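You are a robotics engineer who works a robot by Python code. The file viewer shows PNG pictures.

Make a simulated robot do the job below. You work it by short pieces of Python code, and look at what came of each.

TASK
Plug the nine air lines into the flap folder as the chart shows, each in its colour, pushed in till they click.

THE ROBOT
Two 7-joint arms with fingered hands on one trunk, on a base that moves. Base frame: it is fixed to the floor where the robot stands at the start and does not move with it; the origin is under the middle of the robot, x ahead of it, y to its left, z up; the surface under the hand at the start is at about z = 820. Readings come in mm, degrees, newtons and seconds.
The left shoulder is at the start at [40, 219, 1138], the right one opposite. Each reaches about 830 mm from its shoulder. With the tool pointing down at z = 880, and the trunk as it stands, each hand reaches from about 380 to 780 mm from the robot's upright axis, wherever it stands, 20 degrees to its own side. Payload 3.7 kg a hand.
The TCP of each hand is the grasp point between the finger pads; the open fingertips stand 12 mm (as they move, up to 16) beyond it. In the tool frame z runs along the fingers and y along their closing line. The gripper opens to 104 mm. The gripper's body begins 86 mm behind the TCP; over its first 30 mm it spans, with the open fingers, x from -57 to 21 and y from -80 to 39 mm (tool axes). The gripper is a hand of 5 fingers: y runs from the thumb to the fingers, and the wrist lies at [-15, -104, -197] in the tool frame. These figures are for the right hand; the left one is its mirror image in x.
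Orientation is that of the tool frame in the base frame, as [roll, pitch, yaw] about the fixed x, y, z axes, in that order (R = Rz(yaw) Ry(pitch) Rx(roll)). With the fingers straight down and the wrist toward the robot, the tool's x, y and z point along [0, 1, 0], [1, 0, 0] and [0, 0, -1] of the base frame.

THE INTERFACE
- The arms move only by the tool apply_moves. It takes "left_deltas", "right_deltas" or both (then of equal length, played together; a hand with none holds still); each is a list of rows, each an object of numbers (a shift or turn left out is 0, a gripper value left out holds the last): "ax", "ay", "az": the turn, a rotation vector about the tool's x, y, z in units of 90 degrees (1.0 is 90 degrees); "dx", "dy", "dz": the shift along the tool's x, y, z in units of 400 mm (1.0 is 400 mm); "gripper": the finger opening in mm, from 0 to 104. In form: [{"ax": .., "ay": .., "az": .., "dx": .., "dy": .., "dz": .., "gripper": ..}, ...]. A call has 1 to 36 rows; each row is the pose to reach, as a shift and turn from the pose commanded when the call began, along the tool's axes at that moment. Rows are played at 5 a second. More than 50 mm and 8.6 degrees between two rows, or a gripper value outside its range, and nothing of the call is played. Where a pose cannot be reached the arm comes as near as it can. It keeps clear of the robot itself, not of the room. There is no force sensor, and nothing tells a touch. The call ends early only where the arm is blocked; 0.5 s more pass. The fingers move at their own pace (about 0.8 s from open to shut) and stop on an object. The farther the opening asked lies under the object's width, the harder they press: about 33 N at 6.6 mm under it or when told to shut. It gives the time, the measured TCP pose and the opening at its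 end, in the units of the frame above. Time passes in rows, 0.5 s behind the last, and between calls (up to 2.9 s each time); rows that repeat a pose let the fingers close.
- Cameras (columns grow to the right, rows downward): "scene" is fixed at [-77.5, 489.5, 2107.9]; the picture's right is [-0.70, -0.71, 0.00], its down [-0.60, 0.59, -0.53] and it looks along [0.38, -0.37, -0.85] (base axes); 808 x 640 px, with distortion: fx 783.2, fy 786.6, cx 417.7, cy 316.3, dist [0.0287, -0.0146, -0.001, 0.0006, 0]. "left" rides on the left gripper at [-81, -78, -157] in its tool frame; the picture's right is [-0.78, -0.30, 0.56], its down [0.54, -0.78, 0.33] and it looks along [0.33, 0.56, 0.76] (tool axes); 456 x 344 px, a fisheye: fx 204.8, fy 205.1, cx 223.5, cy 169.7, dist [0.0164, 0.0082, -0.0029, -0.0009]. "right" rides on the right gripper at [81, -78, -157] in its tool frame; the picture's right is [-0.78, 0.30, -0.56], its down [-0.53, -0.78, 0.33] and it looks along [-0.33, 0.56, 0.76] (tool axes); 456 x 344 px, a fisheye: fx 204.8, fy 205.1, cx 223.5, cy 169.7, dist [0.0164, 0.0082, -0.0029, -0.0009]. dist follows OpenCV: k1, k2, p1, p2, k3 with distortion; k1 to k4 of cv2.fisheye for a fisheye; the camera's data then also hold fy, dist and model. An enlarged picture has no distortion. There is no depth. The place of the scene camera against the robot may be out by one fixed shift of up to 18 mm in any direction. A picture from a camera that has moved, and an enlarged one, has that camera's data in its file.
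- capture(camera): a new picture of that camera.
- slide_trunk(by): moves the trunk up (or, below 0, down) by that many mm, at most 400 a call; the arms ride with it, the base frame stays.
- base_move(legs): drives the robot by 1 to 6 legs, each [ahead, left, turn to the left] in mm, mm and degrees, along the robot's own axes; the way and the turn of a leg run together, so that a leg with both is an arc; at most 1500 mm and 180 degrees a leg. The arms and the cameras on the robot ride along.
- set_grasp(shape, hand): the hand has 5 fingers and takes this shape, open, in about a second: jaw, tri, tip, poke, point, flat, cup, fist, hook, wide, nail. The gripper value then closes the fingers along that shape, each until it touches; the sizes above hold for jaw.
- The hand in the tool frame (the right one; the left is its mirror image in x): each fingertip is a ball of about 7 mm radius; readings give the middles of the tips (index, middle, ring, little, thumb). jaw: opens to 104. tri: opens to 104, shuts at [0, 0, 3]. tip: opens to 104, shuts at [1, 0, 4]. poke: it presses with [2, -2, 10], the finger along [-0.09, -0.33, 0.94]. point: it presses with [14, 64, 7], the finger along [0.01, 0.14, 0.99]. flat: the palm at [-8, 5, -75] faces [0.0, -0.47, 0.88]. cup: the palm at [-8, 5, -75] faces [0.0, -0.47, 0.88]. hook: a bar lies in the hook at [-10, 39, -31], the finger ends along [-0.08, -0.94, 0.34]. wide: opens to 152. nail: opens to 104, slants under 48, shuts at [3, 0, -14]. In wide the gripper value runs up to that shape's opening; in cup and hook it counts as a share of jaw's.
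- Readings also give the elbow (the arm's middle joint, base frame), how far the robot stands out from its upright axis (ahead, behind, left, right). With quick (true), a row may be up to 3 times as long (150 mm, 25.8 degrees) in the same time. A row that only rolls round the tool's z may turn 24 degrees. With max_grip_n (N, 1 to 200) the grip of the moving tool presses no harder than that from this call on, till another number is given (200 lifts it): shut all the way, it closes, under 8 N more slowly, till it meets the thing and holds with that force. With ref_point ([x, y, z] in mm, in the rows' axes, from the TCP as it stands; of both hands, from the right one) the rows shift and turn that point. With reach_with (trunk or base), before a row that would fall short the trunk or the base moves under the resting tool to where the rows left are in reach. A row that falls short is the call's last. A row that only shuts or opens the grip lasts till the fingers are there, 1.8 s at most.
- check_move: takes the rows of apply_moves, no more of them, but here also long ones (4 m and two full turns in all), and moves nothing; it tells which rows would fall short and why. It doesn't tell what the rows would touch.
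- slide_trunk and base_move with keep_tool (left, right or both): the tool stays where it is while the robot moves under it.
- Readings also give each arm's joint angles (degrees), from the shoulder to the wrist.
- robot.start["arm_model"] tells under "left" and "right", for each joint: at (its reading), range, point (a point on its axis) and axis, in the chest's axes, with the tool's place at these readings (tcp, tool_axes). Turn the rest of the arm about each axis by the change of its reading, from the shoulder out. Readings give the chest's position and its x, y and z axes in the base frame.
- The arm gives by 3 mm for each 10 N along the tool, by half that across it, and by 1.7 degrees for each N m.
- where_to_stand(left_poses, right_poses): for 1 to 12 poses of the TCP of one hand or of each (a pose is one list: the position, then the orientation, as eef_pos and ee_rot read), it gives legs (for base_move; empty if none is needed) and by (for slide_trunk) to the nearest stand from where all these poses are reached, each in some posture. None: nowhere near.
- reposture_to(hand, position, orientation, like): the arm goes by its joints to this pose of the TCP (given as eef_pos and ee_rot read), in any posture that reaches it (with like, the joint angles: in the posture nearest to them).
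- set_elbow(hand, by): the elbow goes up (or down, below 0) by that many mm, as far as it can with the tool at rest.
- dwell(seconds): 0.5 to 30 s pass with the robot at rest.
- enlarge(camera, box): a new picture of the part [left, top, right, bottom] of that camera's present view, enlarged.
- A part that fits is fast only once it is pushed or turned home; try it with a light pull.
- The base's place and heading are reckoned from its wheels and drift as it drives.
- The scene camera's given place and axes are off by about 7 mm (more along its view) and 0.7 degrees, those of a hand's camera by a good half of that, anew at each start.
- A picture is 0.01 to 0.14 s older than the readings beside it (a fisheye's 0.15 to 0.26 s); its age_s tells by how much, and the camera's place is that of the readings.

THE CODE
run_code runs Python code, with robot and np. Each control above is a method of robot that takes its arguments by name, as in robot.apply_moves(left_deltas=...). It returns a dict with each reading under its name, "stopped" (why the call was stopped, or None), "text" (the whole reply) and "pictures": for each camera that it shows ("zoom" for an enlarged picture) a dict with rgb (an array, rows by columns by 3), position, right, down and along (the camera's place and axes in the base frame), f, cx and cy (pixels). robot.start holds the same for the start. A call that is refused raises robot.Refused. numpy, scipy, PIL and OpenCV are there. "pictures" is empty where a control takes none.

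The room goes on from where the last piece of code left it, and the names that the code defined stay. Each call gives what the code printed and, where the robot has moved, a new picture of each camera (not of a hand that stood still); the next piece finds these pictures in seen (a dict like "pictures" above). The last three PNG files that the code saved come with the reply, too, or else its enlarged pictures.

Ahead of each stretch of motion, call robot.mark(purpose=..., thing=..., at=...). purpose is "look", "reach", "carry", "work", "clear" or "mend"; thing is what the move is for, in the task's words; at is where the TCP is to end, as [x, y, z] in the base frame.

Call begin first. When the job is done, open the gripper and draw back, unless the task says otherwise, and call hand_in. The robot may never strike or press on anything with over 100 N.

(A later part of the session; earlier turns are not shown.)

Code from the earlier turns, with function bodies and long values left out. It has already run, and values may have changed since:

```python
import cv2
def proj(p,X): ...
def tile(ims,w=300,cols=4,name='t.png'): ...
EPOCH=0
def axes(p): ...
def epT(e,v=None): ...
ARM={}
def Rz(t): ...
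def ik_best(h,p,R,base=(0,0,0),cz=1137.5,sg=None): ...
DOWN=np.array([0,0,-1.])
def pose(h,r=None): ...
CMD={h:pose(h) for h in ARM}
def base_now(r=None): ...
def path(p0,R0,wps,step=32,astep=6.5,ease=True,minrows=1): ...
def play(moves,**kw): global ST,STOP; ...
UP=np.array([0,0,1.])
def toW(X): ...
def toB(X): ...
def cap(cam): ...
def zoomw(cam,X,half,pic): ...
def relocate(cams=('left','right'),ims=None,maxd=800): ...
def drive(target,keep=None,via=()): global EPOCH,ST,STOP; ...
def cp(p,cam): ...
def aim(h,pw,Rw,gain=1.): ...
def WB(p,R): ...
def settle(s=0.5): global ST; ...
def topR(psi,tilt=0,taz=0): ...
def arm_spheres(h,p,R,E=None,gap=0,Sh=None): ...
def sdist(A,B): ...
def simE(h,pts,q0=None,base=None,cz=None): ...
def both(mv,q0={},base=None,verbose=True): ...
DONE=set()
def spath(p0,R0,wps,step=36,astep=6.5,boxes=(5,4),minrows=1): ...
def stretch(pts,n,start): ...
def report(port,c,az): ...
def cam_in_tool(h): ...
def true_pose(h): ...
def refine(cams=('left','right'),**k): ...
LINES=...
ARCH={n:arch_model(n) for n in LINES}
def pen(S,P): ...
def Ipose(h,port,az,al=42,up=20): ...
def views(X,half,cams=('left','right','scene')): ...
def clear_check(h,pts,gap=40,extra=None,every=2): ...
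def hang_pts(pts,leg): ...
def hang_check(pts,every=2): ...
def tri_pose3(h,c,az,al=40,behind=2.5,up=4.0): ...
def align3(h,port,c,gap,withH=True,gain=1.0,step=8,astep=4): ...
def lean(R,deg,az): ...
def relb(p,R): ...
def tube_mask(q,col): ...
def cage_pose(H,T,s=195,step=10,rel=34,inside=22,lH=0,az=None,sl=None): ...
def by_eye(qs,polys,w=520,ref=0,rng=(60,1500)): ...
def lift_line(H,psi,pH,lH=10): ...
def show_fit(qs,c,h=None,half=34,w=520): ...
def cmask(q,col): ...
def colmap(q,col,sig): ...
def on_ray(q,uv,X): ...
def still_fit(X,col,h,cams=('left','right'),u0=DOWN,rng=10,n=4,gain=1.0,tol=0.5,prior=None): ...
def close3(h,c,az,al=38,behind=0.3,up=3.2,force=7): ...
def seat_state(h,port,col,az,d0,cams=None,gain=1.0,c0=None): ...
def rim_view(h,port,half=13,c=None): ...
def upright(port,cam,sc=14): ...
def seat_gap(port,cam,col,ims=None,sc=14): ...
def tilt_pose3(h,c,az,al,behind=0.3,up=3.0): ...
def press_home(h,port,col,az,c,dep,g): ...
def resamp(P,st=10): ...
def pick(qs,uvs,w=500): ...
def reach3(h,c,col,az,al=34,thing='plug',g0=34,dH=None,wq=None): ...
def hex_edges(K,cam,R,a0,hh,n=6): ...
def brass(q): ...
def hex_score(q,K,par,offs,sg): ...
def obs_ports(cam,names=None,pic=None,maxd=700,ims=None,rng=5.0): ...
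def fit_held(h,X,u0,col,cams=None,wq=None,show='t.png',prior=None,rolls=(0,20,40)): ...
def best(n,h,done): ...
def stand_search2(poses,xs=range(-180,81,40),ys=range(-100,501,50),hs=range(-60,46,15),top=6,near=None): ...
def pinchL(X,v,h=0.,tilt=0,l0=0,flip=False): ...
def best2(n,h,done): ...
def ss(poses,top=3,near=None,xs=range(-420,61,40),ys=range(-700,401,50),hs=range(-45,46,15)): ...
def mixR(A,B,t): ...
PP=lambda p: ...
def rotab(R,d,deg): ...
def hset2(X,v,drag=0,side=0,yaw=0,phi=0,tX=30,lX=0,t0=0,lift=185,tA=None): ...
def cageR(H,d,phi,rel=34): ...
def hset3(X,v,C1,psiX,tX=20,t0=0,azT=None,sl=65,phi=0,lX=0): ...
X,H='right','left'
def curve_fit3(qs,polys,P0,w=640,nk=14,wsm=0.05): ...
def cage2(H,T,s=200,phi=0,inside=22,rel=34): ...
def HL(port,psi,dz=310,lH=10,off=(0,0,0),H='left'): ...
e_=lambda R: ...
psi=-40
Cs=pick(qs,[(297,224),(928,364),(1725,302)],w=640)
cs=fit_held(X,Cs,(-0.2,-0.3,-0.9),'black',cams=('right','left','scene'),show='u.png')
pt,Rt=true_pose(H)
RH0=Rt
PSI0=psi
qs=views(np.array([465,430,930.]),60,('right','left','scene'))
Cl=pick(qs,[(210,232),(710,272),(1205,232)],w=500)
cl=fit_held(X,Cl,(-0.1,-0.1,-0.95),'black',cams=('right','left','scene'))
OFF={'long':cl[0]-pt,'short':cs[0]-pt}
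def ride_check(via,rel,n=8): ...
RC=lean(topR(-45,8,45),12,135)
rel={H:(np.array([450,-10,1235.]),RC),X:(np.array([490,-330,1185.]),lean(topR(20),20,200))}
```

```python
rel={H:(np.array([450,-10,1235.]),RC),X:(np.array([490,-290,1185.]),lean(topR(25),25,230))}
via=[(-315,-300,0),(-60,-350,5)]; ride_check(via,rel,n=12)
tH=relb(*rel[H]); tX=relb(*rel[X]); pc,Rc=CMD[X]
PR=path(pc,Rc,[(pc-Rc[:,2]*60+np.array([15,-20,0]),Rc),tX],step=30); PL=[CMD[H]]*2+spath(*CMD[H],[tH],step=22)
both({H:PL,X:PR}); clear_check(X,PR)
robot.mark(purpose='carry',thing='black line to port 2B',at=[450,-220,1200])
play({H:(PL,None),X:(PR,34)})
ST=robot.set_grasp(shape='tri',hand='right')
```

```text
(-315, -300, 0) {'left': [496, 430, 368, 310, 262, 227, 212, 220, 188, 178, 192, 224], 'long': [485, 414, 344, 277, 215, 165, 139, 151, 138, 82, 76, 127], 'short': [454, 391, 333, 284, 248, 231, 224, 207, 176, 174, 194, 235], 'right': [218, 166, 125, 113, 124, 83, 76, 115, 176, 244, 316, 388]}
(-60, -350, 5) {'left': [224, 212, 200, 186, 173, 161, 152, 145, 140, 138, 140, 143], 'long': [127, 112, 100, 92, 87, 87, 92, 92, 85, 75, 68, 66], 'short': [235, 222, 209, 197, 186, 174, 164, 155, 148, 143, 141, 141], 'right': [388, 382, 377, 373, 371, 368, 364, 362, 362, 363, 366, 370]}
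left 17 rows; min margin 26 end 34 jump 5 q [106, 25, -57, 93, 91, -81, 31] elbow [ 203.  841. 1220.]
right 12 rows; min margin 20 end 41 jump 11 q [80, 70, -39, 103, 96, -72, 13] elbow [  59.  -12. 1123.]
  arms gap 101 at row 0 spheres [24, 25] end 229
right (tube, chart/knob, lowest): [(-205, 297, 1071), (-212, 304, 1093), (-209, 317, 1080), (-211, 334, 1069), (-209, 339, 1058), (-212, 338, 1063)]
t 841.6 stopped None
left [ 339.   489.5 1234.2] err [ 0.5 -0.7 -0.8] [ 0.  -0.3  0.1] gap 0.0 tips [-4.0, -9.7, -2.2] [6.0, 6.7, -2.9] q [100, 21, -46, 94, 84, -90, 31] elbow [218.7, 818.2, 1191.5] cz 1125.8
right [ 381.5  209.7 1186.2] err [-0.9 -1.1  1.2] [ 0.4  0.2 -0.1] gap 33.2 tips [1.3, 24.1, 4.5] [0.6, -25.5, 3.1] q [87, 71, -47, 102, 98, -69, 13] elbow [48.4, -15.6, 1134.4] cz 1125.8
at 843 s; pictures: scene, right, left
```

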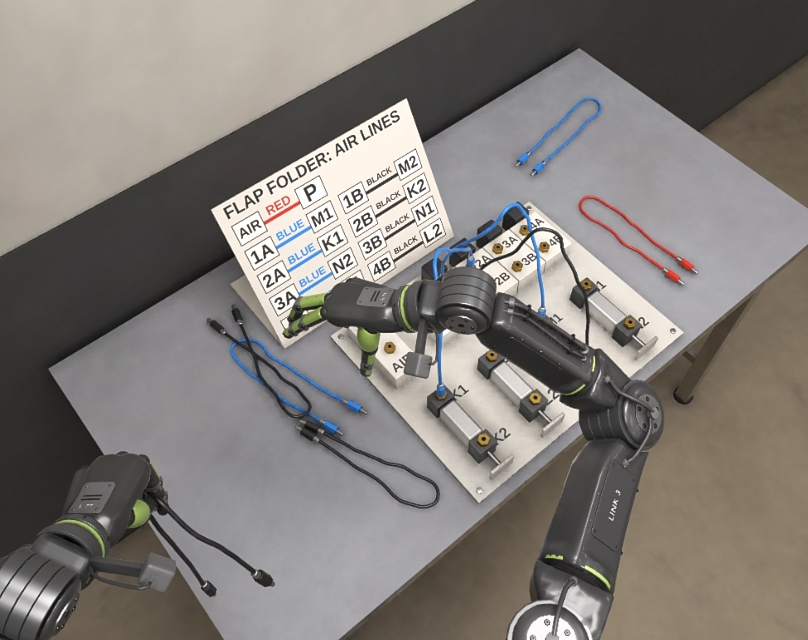

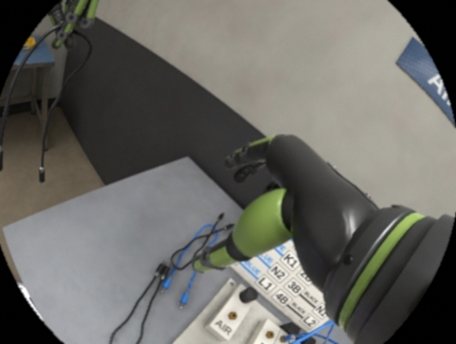

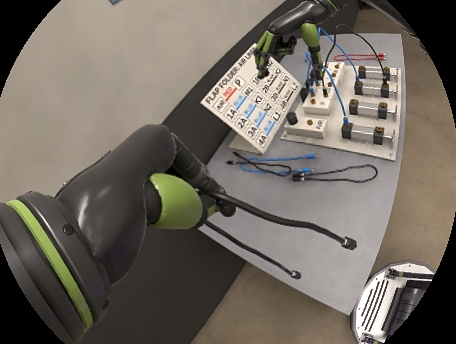

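```python
drive(via[1],via=[via[0]])
```

```text
legs [[-211.2, -792.0, -0.8], [252.7, -61.1, 5.0]] now [ -57.  -330.3    3.8] stopped None t 855.8 [('left', [395.0, -315.0, 1236.0]), ('right', [452.0, -591.0, 1187.0])]
at 856 s; pictures: scene, right, left
```

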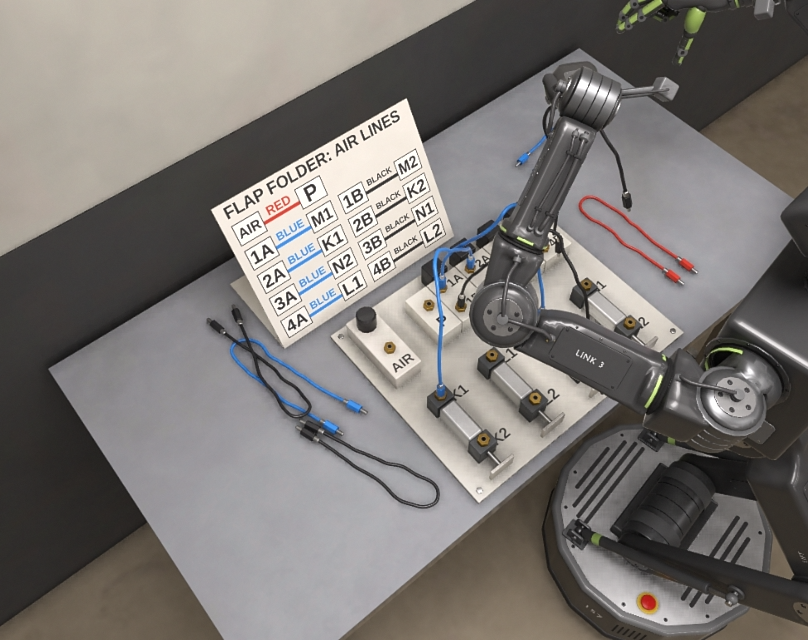

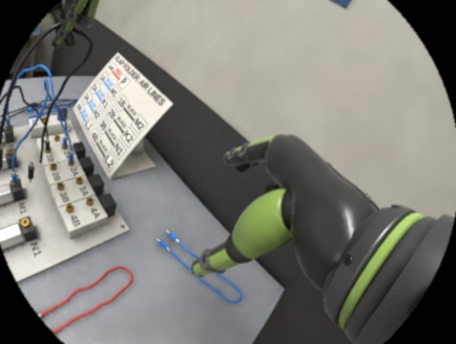

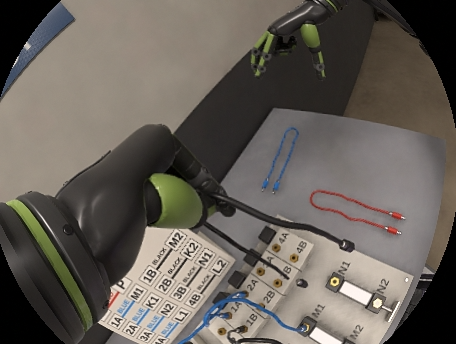

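```python
ob=relocate(); print(base_now())
AZ=248; G=np.array([436,-246,884.1+27+22])
def Hfor(H,C,leg,psi,tilt=0,taz=0):
    Q=Rz(np.radians(psi-PSI0)); return C-Q@OFF[leg],lean(Q@RH0,tilt,taz)
tH=WB(*Hfor(H,G,'long',-52)); PL=spath(*CMD[H],[tH],step=22); hang_check(PL)
cG=(G,DOWN); pw,Rw=tri_pose3(X,cG,AZ,34,0.3,3.8); tW=WB(pw-Rw[:,2]*55,Rw)
pc,Rc=CMD[X]; PR=path(pc,Rc,[(tW[0]-tW[1][:,2]*60+np.array([0,-60,40]),mixR(Rc,tW[1],0.8)),tW],step=30)
both({H:PL,X:PR}); print([round(o[2]) for o in simE(X,PR)]); clear_check(X,PR); clear_check(H,PL)
SP=hang_pts([tH],'short')[0]; print('short',SP.round(),[round(-pen(arm_spheres(X,*r_,None,34),toB(SP)+np.arange(-27,40,8)[:,None]*UP).max()) for r_ in PR[-4:]+[WB(pw,Rw),WB(*Ipose(X,'2B',AZ,34,14)[1:])]])
clear_check(X,[WB(pw,Rw),WB(*Ipose(X,'2B',AZ,34,40)[1:]),WB(*Ipose(X,'2B',AZ,34,14)[1:])],gap=12,every=1)
```

```text
drift [-0.96 -8.68  0.04] n [('left', 6), ('right', 8)] rms 0.79
drift [-0.95 -9.01  0.04] n [('left', 10), ('right', 8)] rms 0.75
(array([ -57.6, -329. ,    3.8]), 1125.9)
long to tubes [61, 52, 41, 39, 41, 42] tip z [949, 942, 928, 915, 908, 906]
short to tubes [149, 138, 113, 84, 70, 66] tip z [1071, 1064, 1051, 1037, 1030, 1028]
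left 12 rows; min margin 25 end 33 jump 4 q [95, 25, -51, 80, 94, -82, 4] elbow [ 252.   33. 1166.]
right 22 rows; min margin 31 end 31 jump 8 q [59, 28, -48, 88, 114, -77, -125] elbow [ 260. -659.  991.]
  arms gap 131 at row 21 spheres [0, 21] end 131
[41, 39, 38, 36, 35, 34, 34, 33, 33, 33, 33, 34, 35, 35, 36, 37, 39, 40, 37, 33, 31, 31]
right (tube, chart/knob, lowest): [(-359, 402, 1066), (-337, 396, 1051), (-310, 385, 1036), (-280, 370, 1022), (-246, 353, 1007), (-212, 334, 993), (-178, 305, 979), (-142, 275, 966), (-102, 240, 951), (-66, 204, 937), (-51, 188, 931)]
left (tube, chart/knob, lowest): [(-107, 325, 1128), (-106, 322, 1123), (-103, 318, 1115), (-89, 298, 1109), (-83, 285, 1106), (-81, 282, 1106)]
short [ 347. -294. 1055.] [31, 24, 19, 18, 32, 57]
right (tube, chart/knob, lowest): [(-28, 172, 920), (-4, 177, 916), (-17, 165, 890)]
at 861 s; pictures: 5874_zoom.png, 5875_zoom.png, 5876_zoom.png
```

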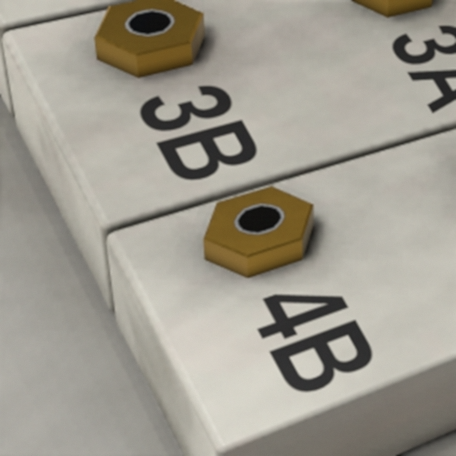

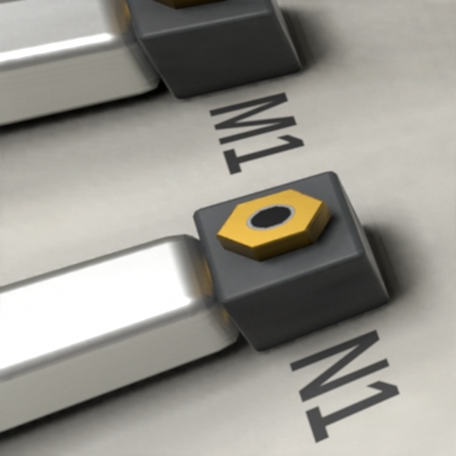

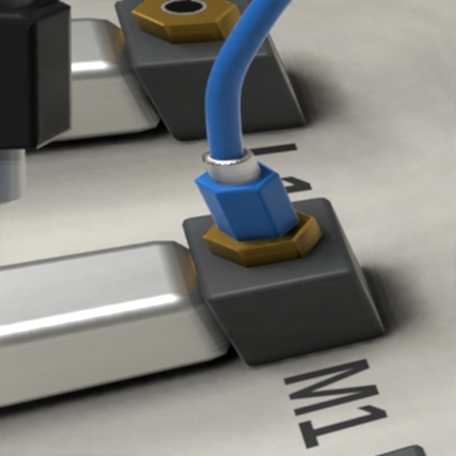

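```python
robot.mark(purpose='reach',thing='black plug for 2B',at=tW[0].tolist())
play({H:(PL,None),X:(PR,34)}); settle(1.0)
refine(); qs=views(G,60,('right','left')); tile([q['rgb'] for q in qs],500,2,'u.png')
c=fit_held(X,G,(-0.05,0,-1),'black')
```

```text
t 867.0 stopped None
left [ 457.3 -264.8 1190.3] err [ 0.9  2.  -1.2] [ 0.   0.4 -0.1] gap 0.0 tips [-3.7, -10.6, -2.4] [6.0, 6.7, -2.9] q [92, 23, -44, 80, 90, -88, 4] elbow [258.1, 16.0, 1150.4] cz 1123.9
right [ 420.6 -283.3  968. ] err [ 2.5 -0.1 -1.6] [-0.1 -0.  -0.1] gap 33.7 tips [8.9, 24.0, 4.1] [-0.3, -24.7, 3.4] q [62, 29, -53, 88, 117, -74, -126] elbow [262.9, -668.7, 1003.0] cz 1123.9
left pose fix [-0.01  0.22  1.03 -0.04  0.05 -0.06] sd [0.55 0.59 0.2  0.07 0.07 0.02] ports ['2B', '3B', 'N1', 'N2', 'M1', '1B', '3A'] rms 0.13
right pose fix [-2.5   4.05  0.15  0.04  0.02  0.07] sd [0.16 0.12 0.15 0.03 0.03 0.03] ports ['2B', '3A', '3B', '4A', '4B', 'N1', 'N2', 'M1', 'P', 'L1'] rms 0.11
C [ 436.8 -244.8  934.4] u [-0.103 -0.003 -0.995] flat az 36 scores/tip along view [(0.87, np.float64(0.0)), (0.87, np.float64(-0.0)), (0.87, np.float64(-0.0)), (0.87, np.float64(-0.0)), (0.87, np.float64(0.0)), (0.87, np.float64(-0.0)), (0.87, np.float64(-0.0))]
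axis ahead of the grip 45.1, sideways -3.6, grip above centre 30.2, alpha 31.6 beta 5.4 | tips (up,fwd,side) [[20.0, -50.1, 27.1], [35.0, -41.1, 28.9], [32.8, -45.9, -20.6]]
at 872 s; pictures: scene, right, left, u.png, t.png
```

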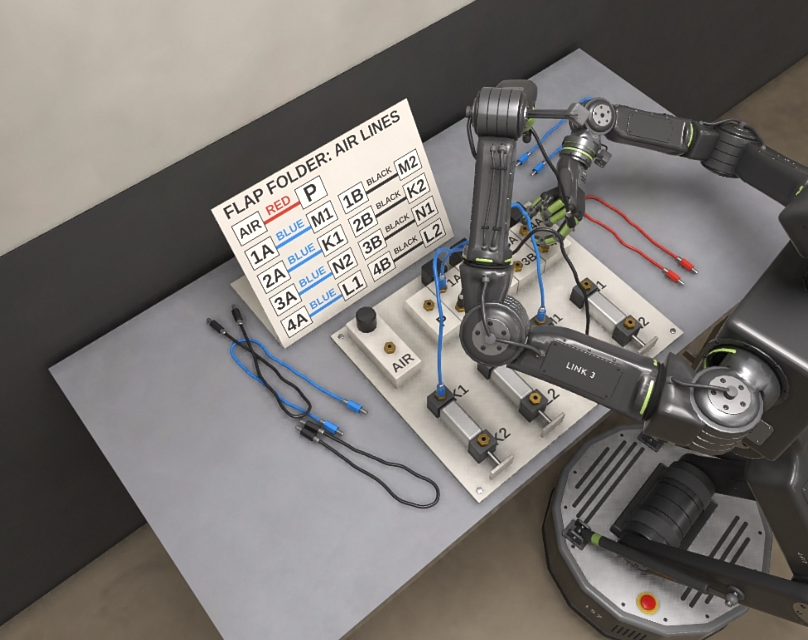

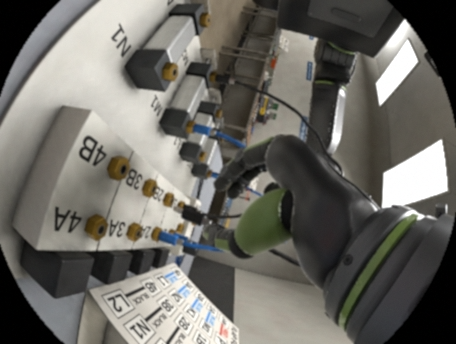

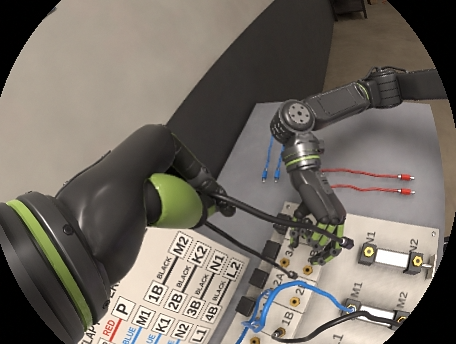

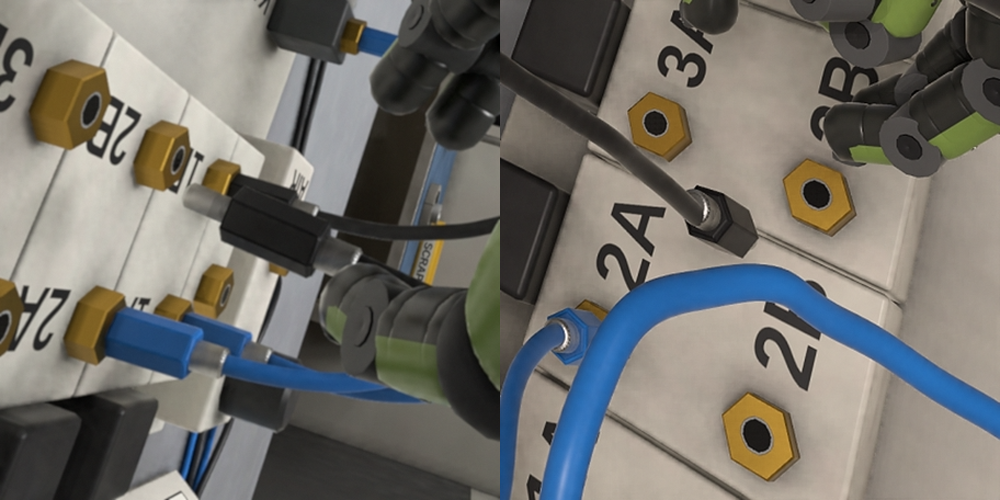

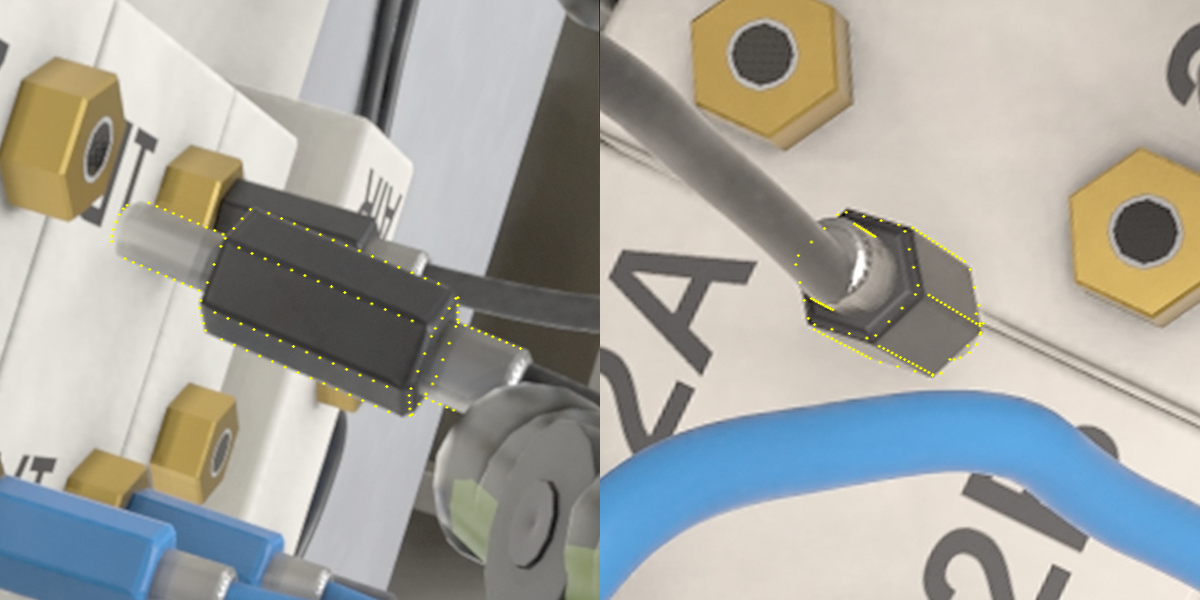

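```python
c=reach3(X,c,'black',AZ,al=34,thing='black plug for 2B')
```

```text
t 873.6 stopped None
right [ 437.2 -244.7  939. ] err [ 1.3 -1.4 -2.3] [-0.4 -0.2  0.2] gap 28.7 tips [8.0, 20.8, 3.8] [0.1, -21.2, 2.7] q [62, 20, -55, 76, 117, -76, -128] elbow [279.5, -622.1, 994.1] cz 1123.9
right pose fix [-2.73  4.42  0.94  0.02 -0.05  0.05] sd [0.15 0.14 0.16 0.03 0.04 0.03] ports ['2B', '3B', '4A', '4B', 'N1', 'M1', '1B', 'L1'] rms 0.1
left pose fix [ 0.12  0.17  1.03 -0.04  0.07 -0.08] sd [0.59 0.6  0.22 0.07 0.07 0.03] ports ['2B', 'N1', 'N2', 'M1', '1B'] rms 0.15
C [ 435.8 -244.5  934.6] u [-0.101 -0.001 -0.995] flat az 34 scores/tip along view [(0.87, np.float64(0.0)), (0.87, np.float64(0.0)), (0.87, np.float64(-0.0)), (0.87, np.float64(0.0)), (0.87, np.float64(0.0)), (0.87, np.float64(-0.0)), (0.87, np.float64(0.0))]
axis ahead of the grip 2.8, sideways -0.1, grip above centre 2.9, alpha 34.3 beta 0.2 | tips (up,fwd,side) [[-4.0, -7.9, 21.1], [9.8, 1.5, 21.5], [3.0, -4.6, -21.3]]
at 874 s; pictures: scene, right, t.png
```

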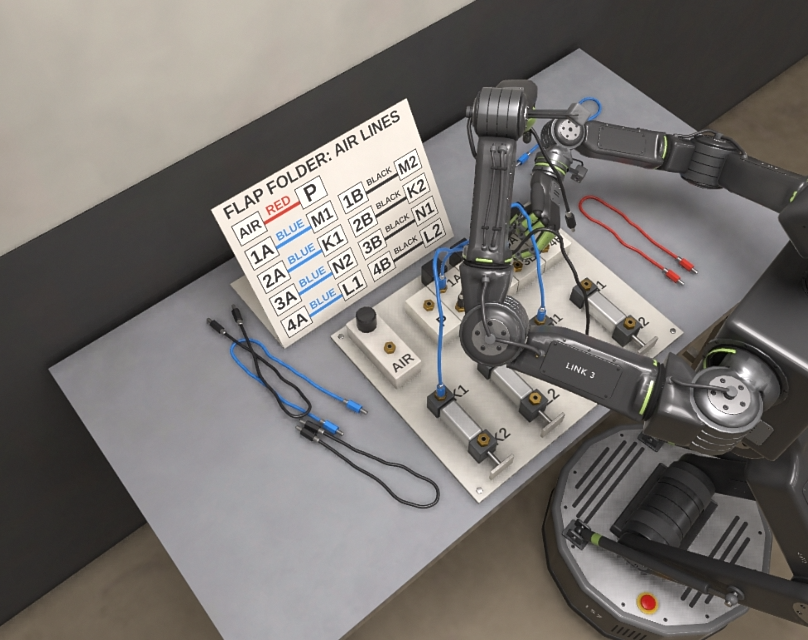

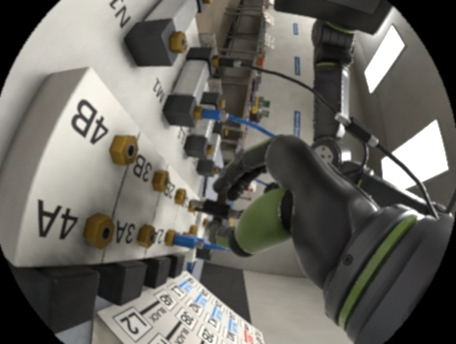

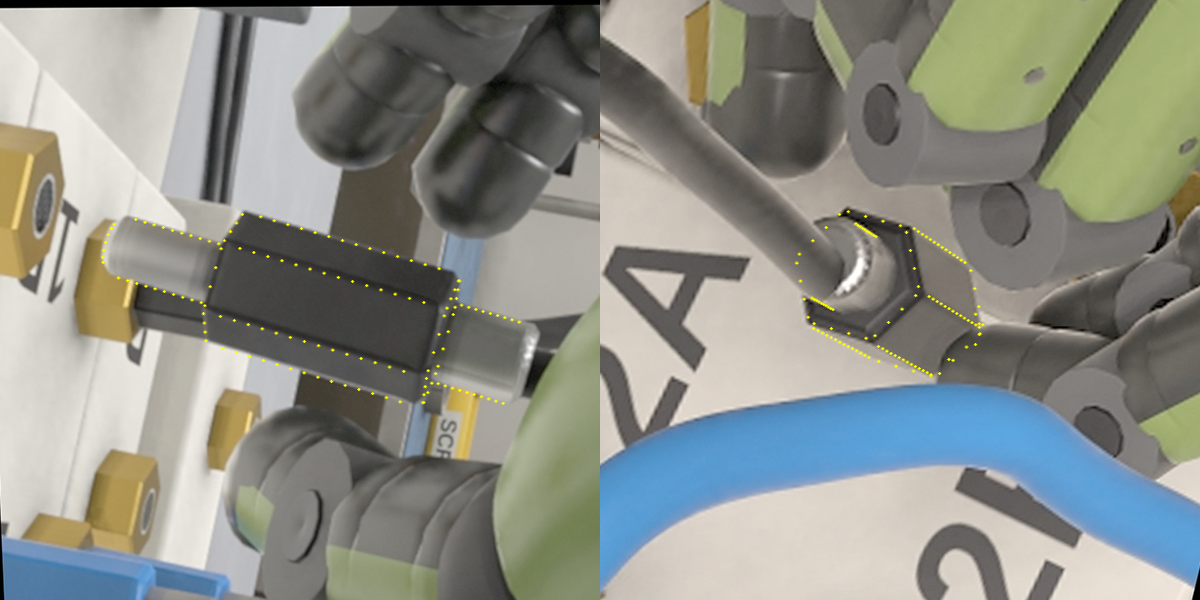

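```python
close3(X,c,AZ,al=34,behind=0.3,up=3.8)
c=fit_held(X,c[0],c[1],'black'); report('2B',c,AZ)
```

```text
last shift [1.1 2.3 0.8]
t 875.7 stopped None
right [ 438.3 -242.9  939.7] err [ 1.3 -1.9 -2.4] [-0.3 -0.3  0. ] gap 9.8 tips [8.6, 6.2, 4.6] [-0.1, -16.0, 2.8] q [63, 20, -55, 75, 117, -76, -128] elbow [280.2, -620.8, 997.2] cz 1123.9
right pose fix [-2.23  4.88  2.71 -0.08  0.05  0.12] sd [0.15 0.14 0.16 0.03 0.05 0.03] ports ['2B', '3B', '4A', '4B', 'N1', 'M1', '1B', 'L1'] rms 0.09
left pose fix [-0.24 -0.13  1.17 -0.    0.04 -0.06] sd [0.6  0.6  0.22 0.07 0.07 0.03] ports ['2B', 'N1', 'N2', '1B'] rms 0.05
C [ 438.7 -244.4  934.3] u [-0.059  0.003 -0.998] flat az 50 scores/tip along view [(0.87, np.float64(0.0)), (0.86, np.float64(0.0)), (0.86, np.float64(0.1)), (0.86, np.float64(-0.0)), (0.86, np.float64(0.1)), (0.86, np.float64(0.0)), (0.86, np.float64(0.1))]
axis ahead of the grip 1.7, sideways -3.0, grip above centre 4.1, alpha 35.4 beta -1.9 | tips (up,fwd,side) [[-2.0, -7.9, 8.2], [11.5, 3.6, 15.3], [3.5, -2.8, -10.1]]
2B tip: forward -42.46 sideways -27.90 height 23.21 | lean forward -1.1 sideways 3.2
at 876 s; pictures: scene, right, t.png
```

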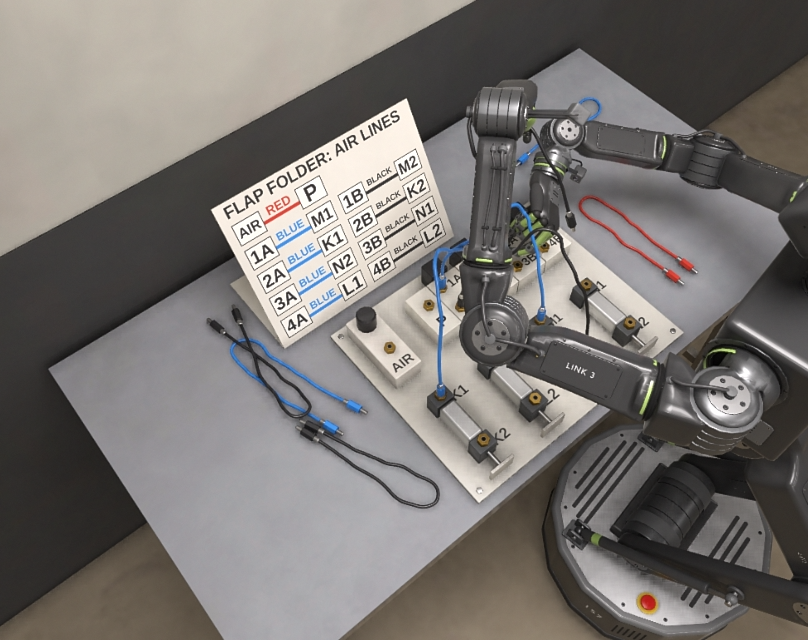

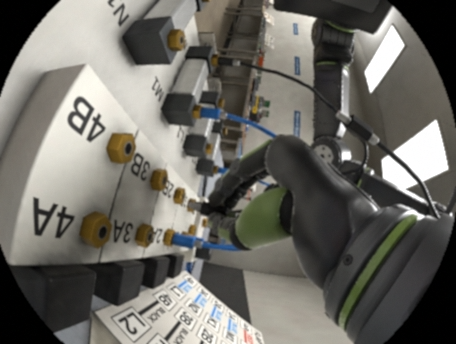

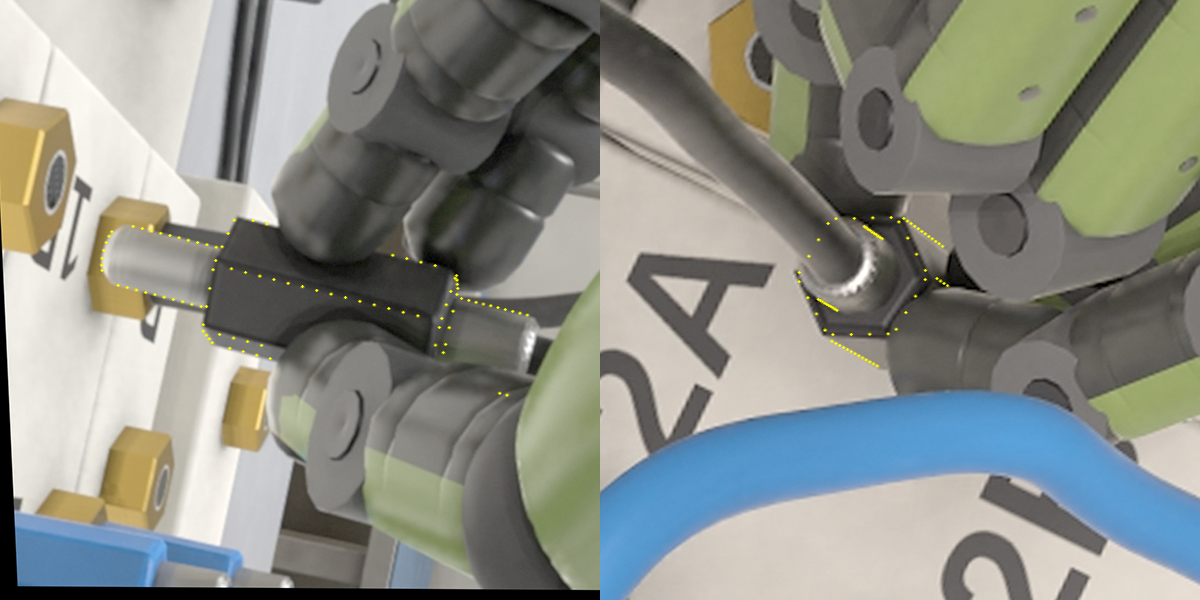

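```python
mv,(Cn,un)=align3(X,'2B',c,8,withH=False,step=12); n=len(mv[X][0])
mv[H]=(stretch(path(*CMD[H],[(CMD[H][0]+np.array([-2,30,-20]),CMD[H][1])],step=8),n,CMD[H]),None)
robot.mark(purpose='carry',thing='black plug over 2B',at=mv[X][0][-1][0].tolist())
play(mv); settle(.5)
c=fit_held(X,Cn,DOWN,'black'); report('2B',c,AZ)
```

```text
t 878.7 stopped None
right [ 426.  -191.8  923.9] err [ 0.9 -0.7 -2.8] [-0.1 -0.2  0.2] gap 0.0 tips [8.8, 2.8, 4.3] [0.2, -5.2, 2.0] q [62, 15, -58, 75, 112, -70, -128] elbow [282.4, -594.7, 991.3] cz 1126.1
left [ 454.6 -235.5 1171.1] err [ 0.2  1.3 -0.4] [-0.1  0.4 -0.1] gap 0.0 tips [-3.6, -11.5, -2.1] [6.0, 6.7, -2.9] q [88, 27, -42, 84, 91, -88, 2] elbow [244.8, 43.7, 1131.6] cz 1126.1
right pose fix [-2.32  4.77  1.88  0.11  0.05 -0.05] sd [0.14 0.13 0.18 0.05 0.05 0.04] ports ['2B', '3A', '3B', '4A', '4B', '2A', 'M1', '1B'] rms 0.2
left pose fix [-0.21 -0.44 -0.95 -0.1   0.1   0.03] sd [0.54 0.56 0.17 0.07 0.07 0.02] ports ['P', '3A', 'N1', 'N2', 'M1', '2A', '1A'] rms 0.1
C [ 422.8 -191.9  927.2] u [ 0.157  0.013 -0.987] flat az 50 scores/tip along view [(0.66, np.float64(0.0)), (0.63, np.float64(-0.0)), (0.61, np.float64(-1.3)), (0.61, np.float64(1.5)), (0.56, np.float64(-0.7)), (0.56, np.float64(-0.8)), (0.56, np.float64(3.2))]
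axis ahead of the grip 5.7, sideways 5.3, grip above centre -7.1, alpha 39.4 beta -10.0 | tips (up,fwd,side) [[-13.7, -11.5, -1.1], [1.6, -1.8, -3.7], [-7.1, -7.7, -9.4]]
2B tip: forward 2.77 sideways 1.15 height 16.48 | lean forward 4.1 sideways -8.1
at 882 s; pictures: scene, right, left, t.png
```

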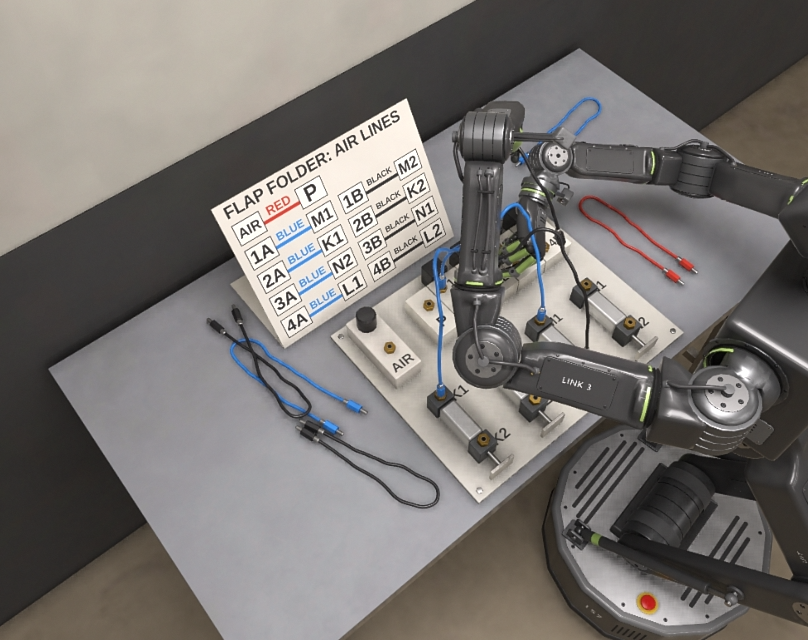

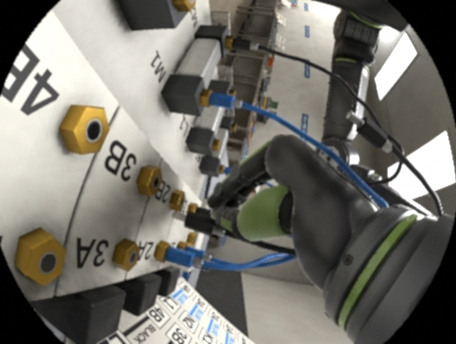

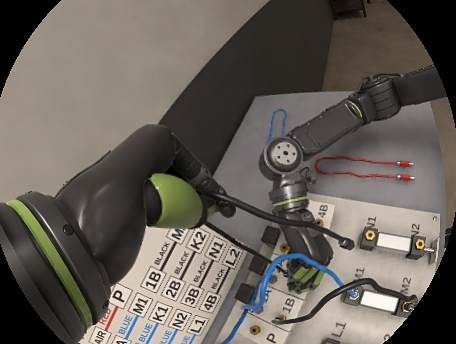

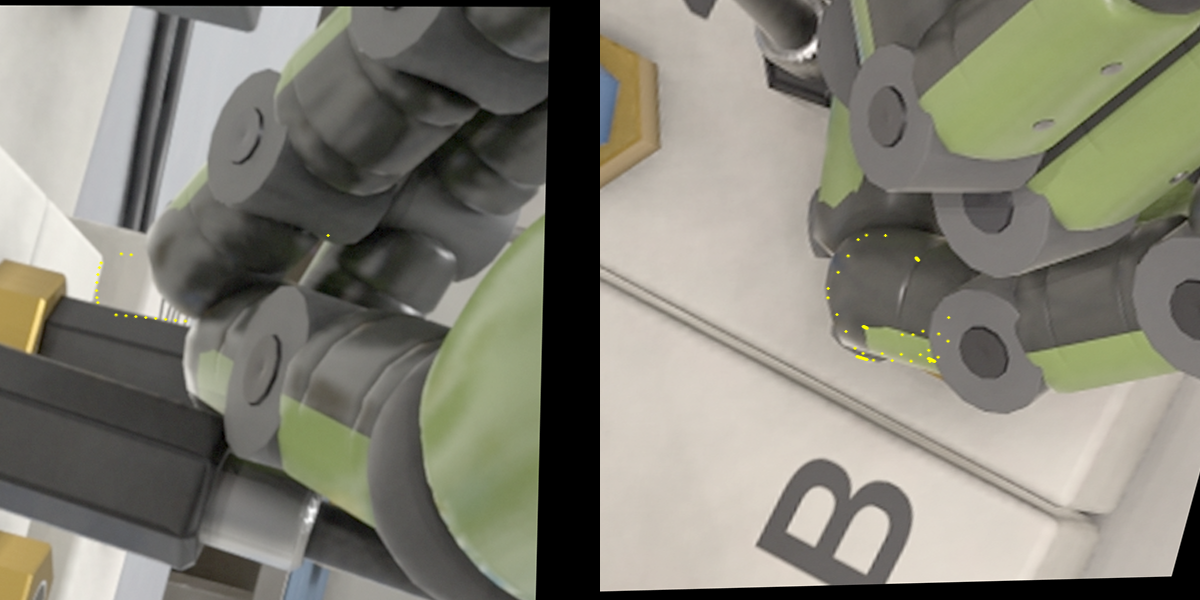

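```python
pc,Rc=CMD[X]; PR=path(pc,Rc,[(pc-Rc[:,2]*45+np.array([-6,2,0]),Rc)],step=12); n=len(PR)
PL=stretch(spath(*CMD[H],[(CMD[H][0]+np.array([-2,4,12]),CMD[H][1])],step=8),n,CMD[H])
robot.mark(purpose='mend',thing='black plug for 2B',at=PR[-1][0].tolist())
play({X:(PR,[0]*(n-2)+[20,32]),H:(PL,None)}); settle(1.0)
G=toW(CMD[H][0])+Rz(np.radians(-12))@OFF['long']; print(G)
refine(); qs=views(G,60,('right','left')); tile([q['rgb'] for q in qs],500,2,'u.png')
c=fit_held(X,G,(-0.05,0,-1),'black')
```

```text
t 883.2 stopped None
right [ 408.  -223.4  949.7] err [ 1.6  0.2 -2.9] [-0.1 -0.2  0.1] gap 27.9 tips [9.1, 23.4, 4.2] [-0.4, -23.3, 3.0] q [62, 21, -56, 85, 113, -70, -123] elbow [275.9, -628.4, 993.6] cz 1126.1
left [ 453.  -230.9 1182.7] err [ 0.6  1.9 -0.8] [-0.1  0.4 -0.1] gap 0.0 tips [-3.9, -10.4, -2.0] [6.0, 6.7, -2.9] q [90, 27, -42, 83, 91, -89, 2] elbow [246.8, 39.8, 1138.2] cz 1126.1
[ 431.97825544 -212.00256523  925.1       ]
left pose fix [-0.01 -0.88 -0.07 -0.05  0.04 -0.15] sd [0.49 0.53 0.17 0.07 0.06 0.02] ports ['P', '2B', '3A', '4A', 'N1', 'N2', 'M1', '2A', '1A'] rms 0.12
right pose fix [-2.87  3.95  1.33  0.14 -0.06 -0.06] sd [0.16 0.12 0.14 0.04 0.04 0.03] ports ['2B', '3A', '3B', '4A', '4B', 'N1', 'M1', 'L1', 'L2'] rms 0.17
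left pose fix [-0.09 -0.86 -0.12 -0.05  0.04 -0.15] sd [0.5  0.54 0.18 0.07 0.06 0.02] ports ['P', '2B', '3A', '4A', 'N1', 'N2', 'M1', '2A'] rms 0.11
C [ 429.3 -209.7  926. ] u [-0.115  0.005 -0.993] flat az 35 scores/tip along view [(0.92, np.float64(0.0)), (0.92, np.float64(-0.0)), (0.92, np.float64(-0.0)), (0.92, np.float64(-0.0)), (0.92, np.float64(-0.0)), (0.92, np.float64(0.0)), (0.92, np.float64(-0.0))]
axis ahead of the grip 23.9, sideways -17.5, grip above centre 19.7, alpha 33.2 beta 4.3 | tips (up,fwd,side) [[9.9, -29.1, 40.6], [25.0, -18.8, 40.6], [21.4, -25.3, -6.1]]
at 889 s; pictures: scene, right, left, u.png, t.png
```

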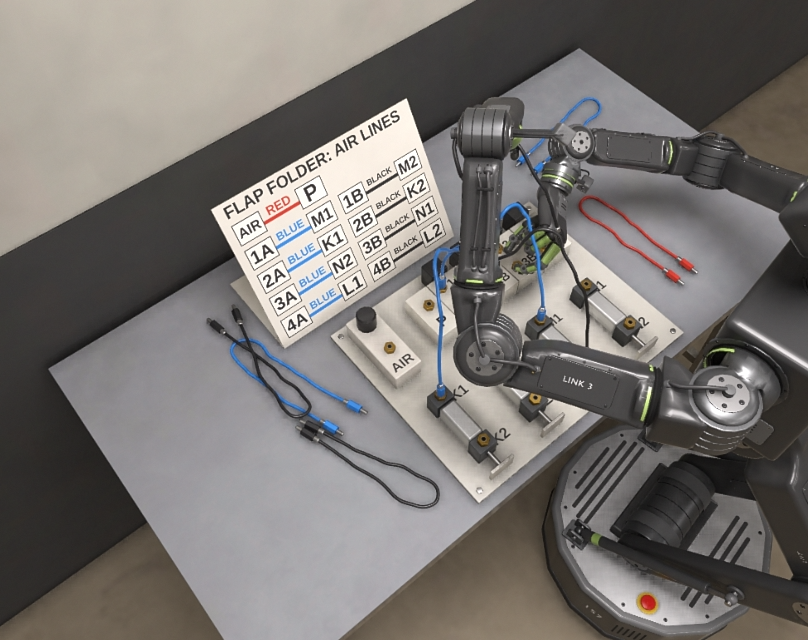

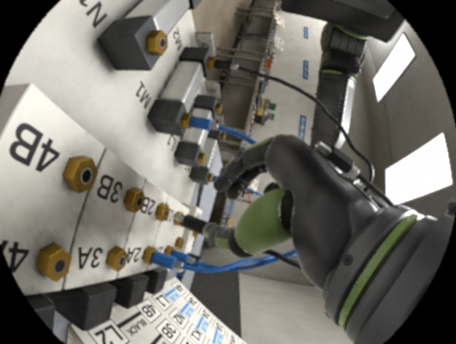

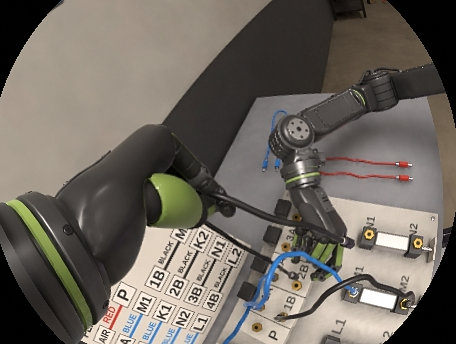

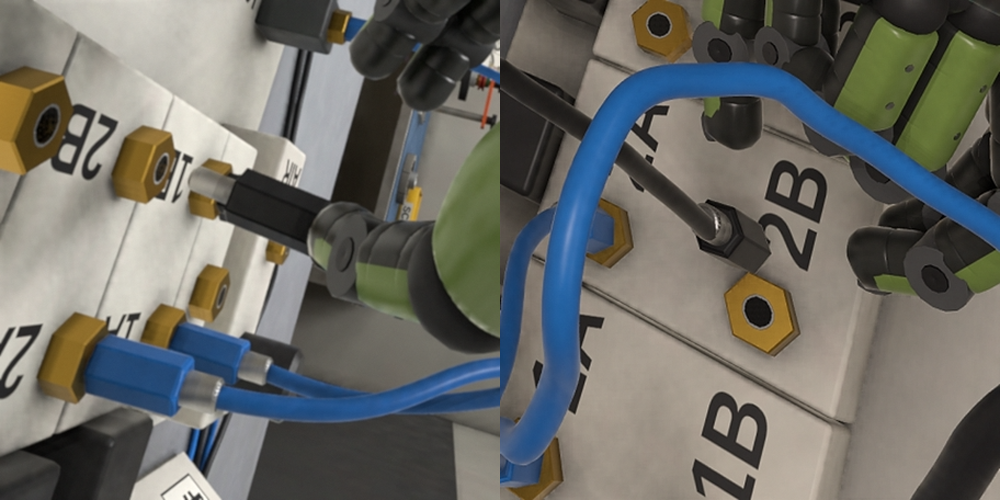

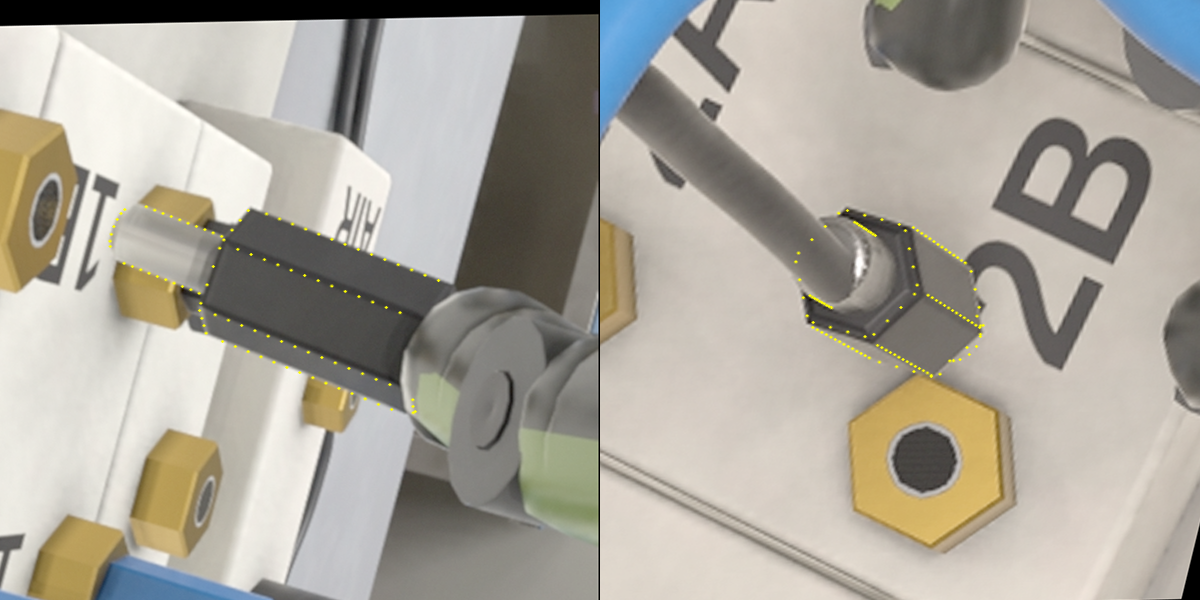

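```python
def draw_tips(h,cams,poses,half=34,w=750,gain=1.6,r=6.8,cen=(0,0,3)):
    F=np.array(ST[h+'_fingertips'])[[0,1,4]]; ims=[]; qs=[]
    for cm in cams:
        q=zoomw(cm,poses[0][0]+poses[0][1]@np.array(cen),half,cap(cm))[1]; qs.append(q); k=w/q['rgb'].shape[1]
        im=cv2.resize(np.clip(q['rgb'].astype(float)*gain,0,255).astype(np.uint8),None,fx=k,fy=k,interpolation=cv2.INTER_CUBIC)
        for (p,R),colr in zip(poses,[(255,255,0),(255,0,0),(0,255,255)]):
            for f in F:
                Xw=p+R@f; v=Xw-q['position']; v/=np.linalg.norm(v); e1=np.cross(v,[0.3,0.2,0.9]); e1/=np.linalg.norm(e1); e2=np.cross(v,e1); a=np.linspace(0,2*np.pi,40)[:,None]
                for uv in (proj(q,Xw+r*(np.cos(a)*e1+np.sin(a)*e2))+0.5)*k: cv2.circle(im,tuple(uv.astype(int)),1,colr,-1)
        ims.append(im)
    return ims,qs
pt,Rt=true_pose(X); Re,_=epT(EPOCH); pr_,Rr_=pose(X); pr_=toW(pr_); Rr_=Re@Rr_
print((pt-pr_).round(2),(Rt.T@(pt-pr_)).round(2))
ims,qs=draw_tips(X,('right','left'),[(pt,Rt),(pr_,Rr_)],half=40); tile(ims,750,2,'t.png')
```

```text
[-1.8   2.92  0.79] [-1.75  2.78  1.27]
at 889 s; pictures: t.png
```

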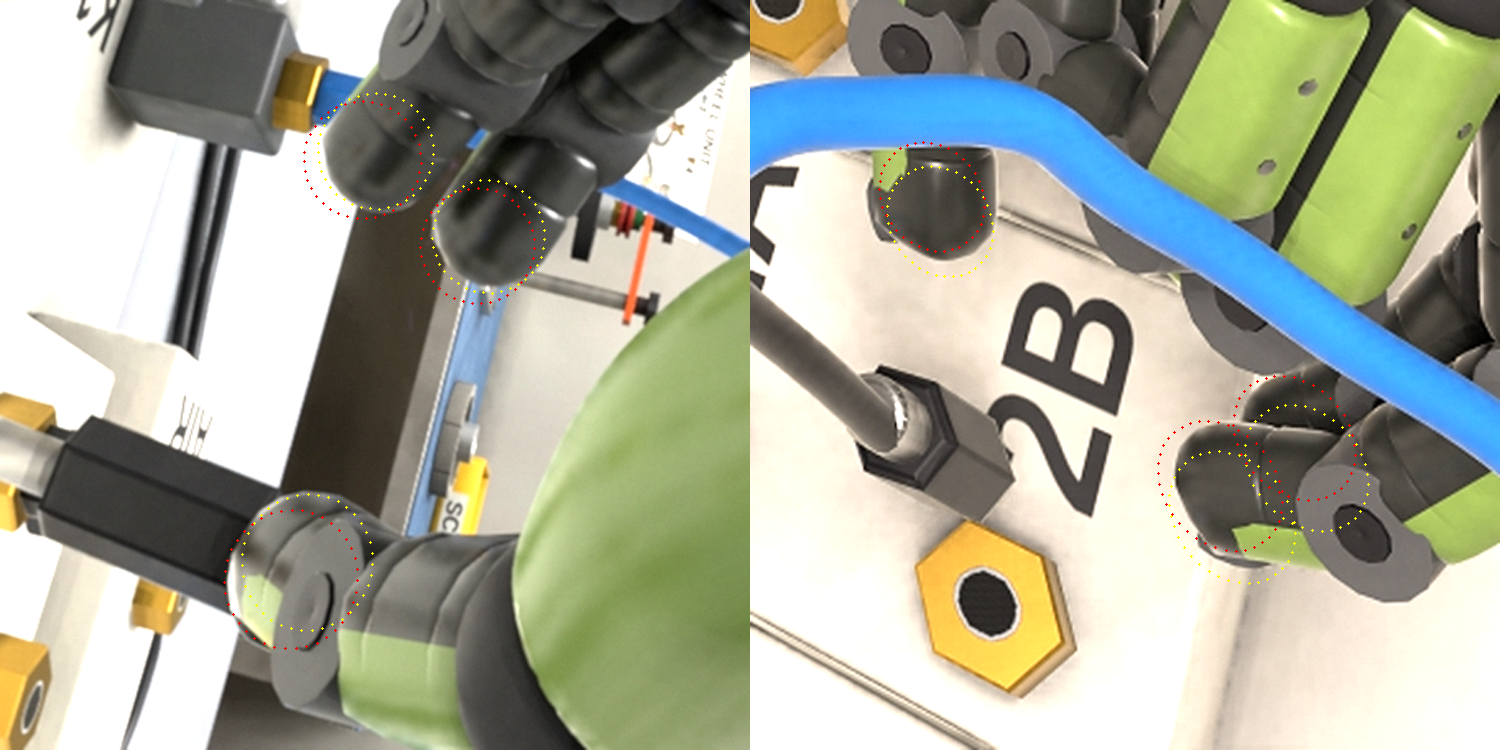

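```python
DEL={'right':np.array([1.08,-1.03,-2.13]),'left':np.zeros(3)}
def true_pose(h):
    q=cp(cap(h),h); t,A=cam_in_tool(h); R=axes(q)@A.T; return q['position']-R@t+R@DEL[h],R
t=aim(X,*tri_pose3(X,c,AZ,34,0.3,3.8)); pc,Rc=CMD[X]; z=t[1][:,2]
PR=path(pc,Rc,[(t[0]-z*24,t[1]),t],step=14); n=len(PR)
robot.mark(purpose='mend',thing='black plug for 2B',at=t[0].tolist())
play({X:(PR,list(np.linspace(32,28,n)))}); settle(0.5)
c=fit_held(X,c[0],c[1],'black')
ims,qs=draw_tips(X,('right','left'),[true_pose(X)],half=34); tile(ims,750,2,'u.png')
```

```text
t 889.9 stopped None
right [ 430.2 -206.   931.6] err [ 0.8 -0.5 -2.1] [-0.3 -0.3  0. ] gap 27.6 tips [9.2, 21.5, 3.4] [-0.1, -22.7, 3.4] q [62, 15, -56, 73, 115, -73, -127] elbow [279.2, -594.3, 989.8] cz 1126.1
right pose fix [-1.84  4.19  2.15  0.03 -0.06 -0.02] sd [0.14 0.11 0.14 0.03 0.05 0.03] ports ['2B', '3A', '3B', '4A', '4B', 'N1', 'M1', '1B', 'P'] rms 0.19
left pose fix [-0.43 -0.22 -0.02 -0.06  0.06  0.08] sd [0.57 0.57 0.17 0.07 0.07 0.02] ports ['P', 'N1', 'N2', 'M1', '2B', '2A', '1A'] rms 0.19
C [ 431.2 -210.6  926.5] u [-0.106 -0.01  -0.994] flat az 33 scores/tip along view [(0.79, np.float64(0.0)), (0.79, np.float64(-0.1)), (0.79, np.float64(-0.0)), (0.79, np.float64(-0.1)), (0.79, np.float64(0.0)), (0.79, np.float64(-0.1)), (0.79, np.float64(-0.0))]
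axis ahead of the grip 0.6, sideways -1.8, grip above centre 4.1, alpha 33.5 beta -0.9 | tips (up,fwd,side) [[-3.2, -6.6, 23.7], [11.3, 3.0, 22.5], [3.9, -1.5, -20.6]]
at 893 s; pictures: scene, right, t.png, u.png
```

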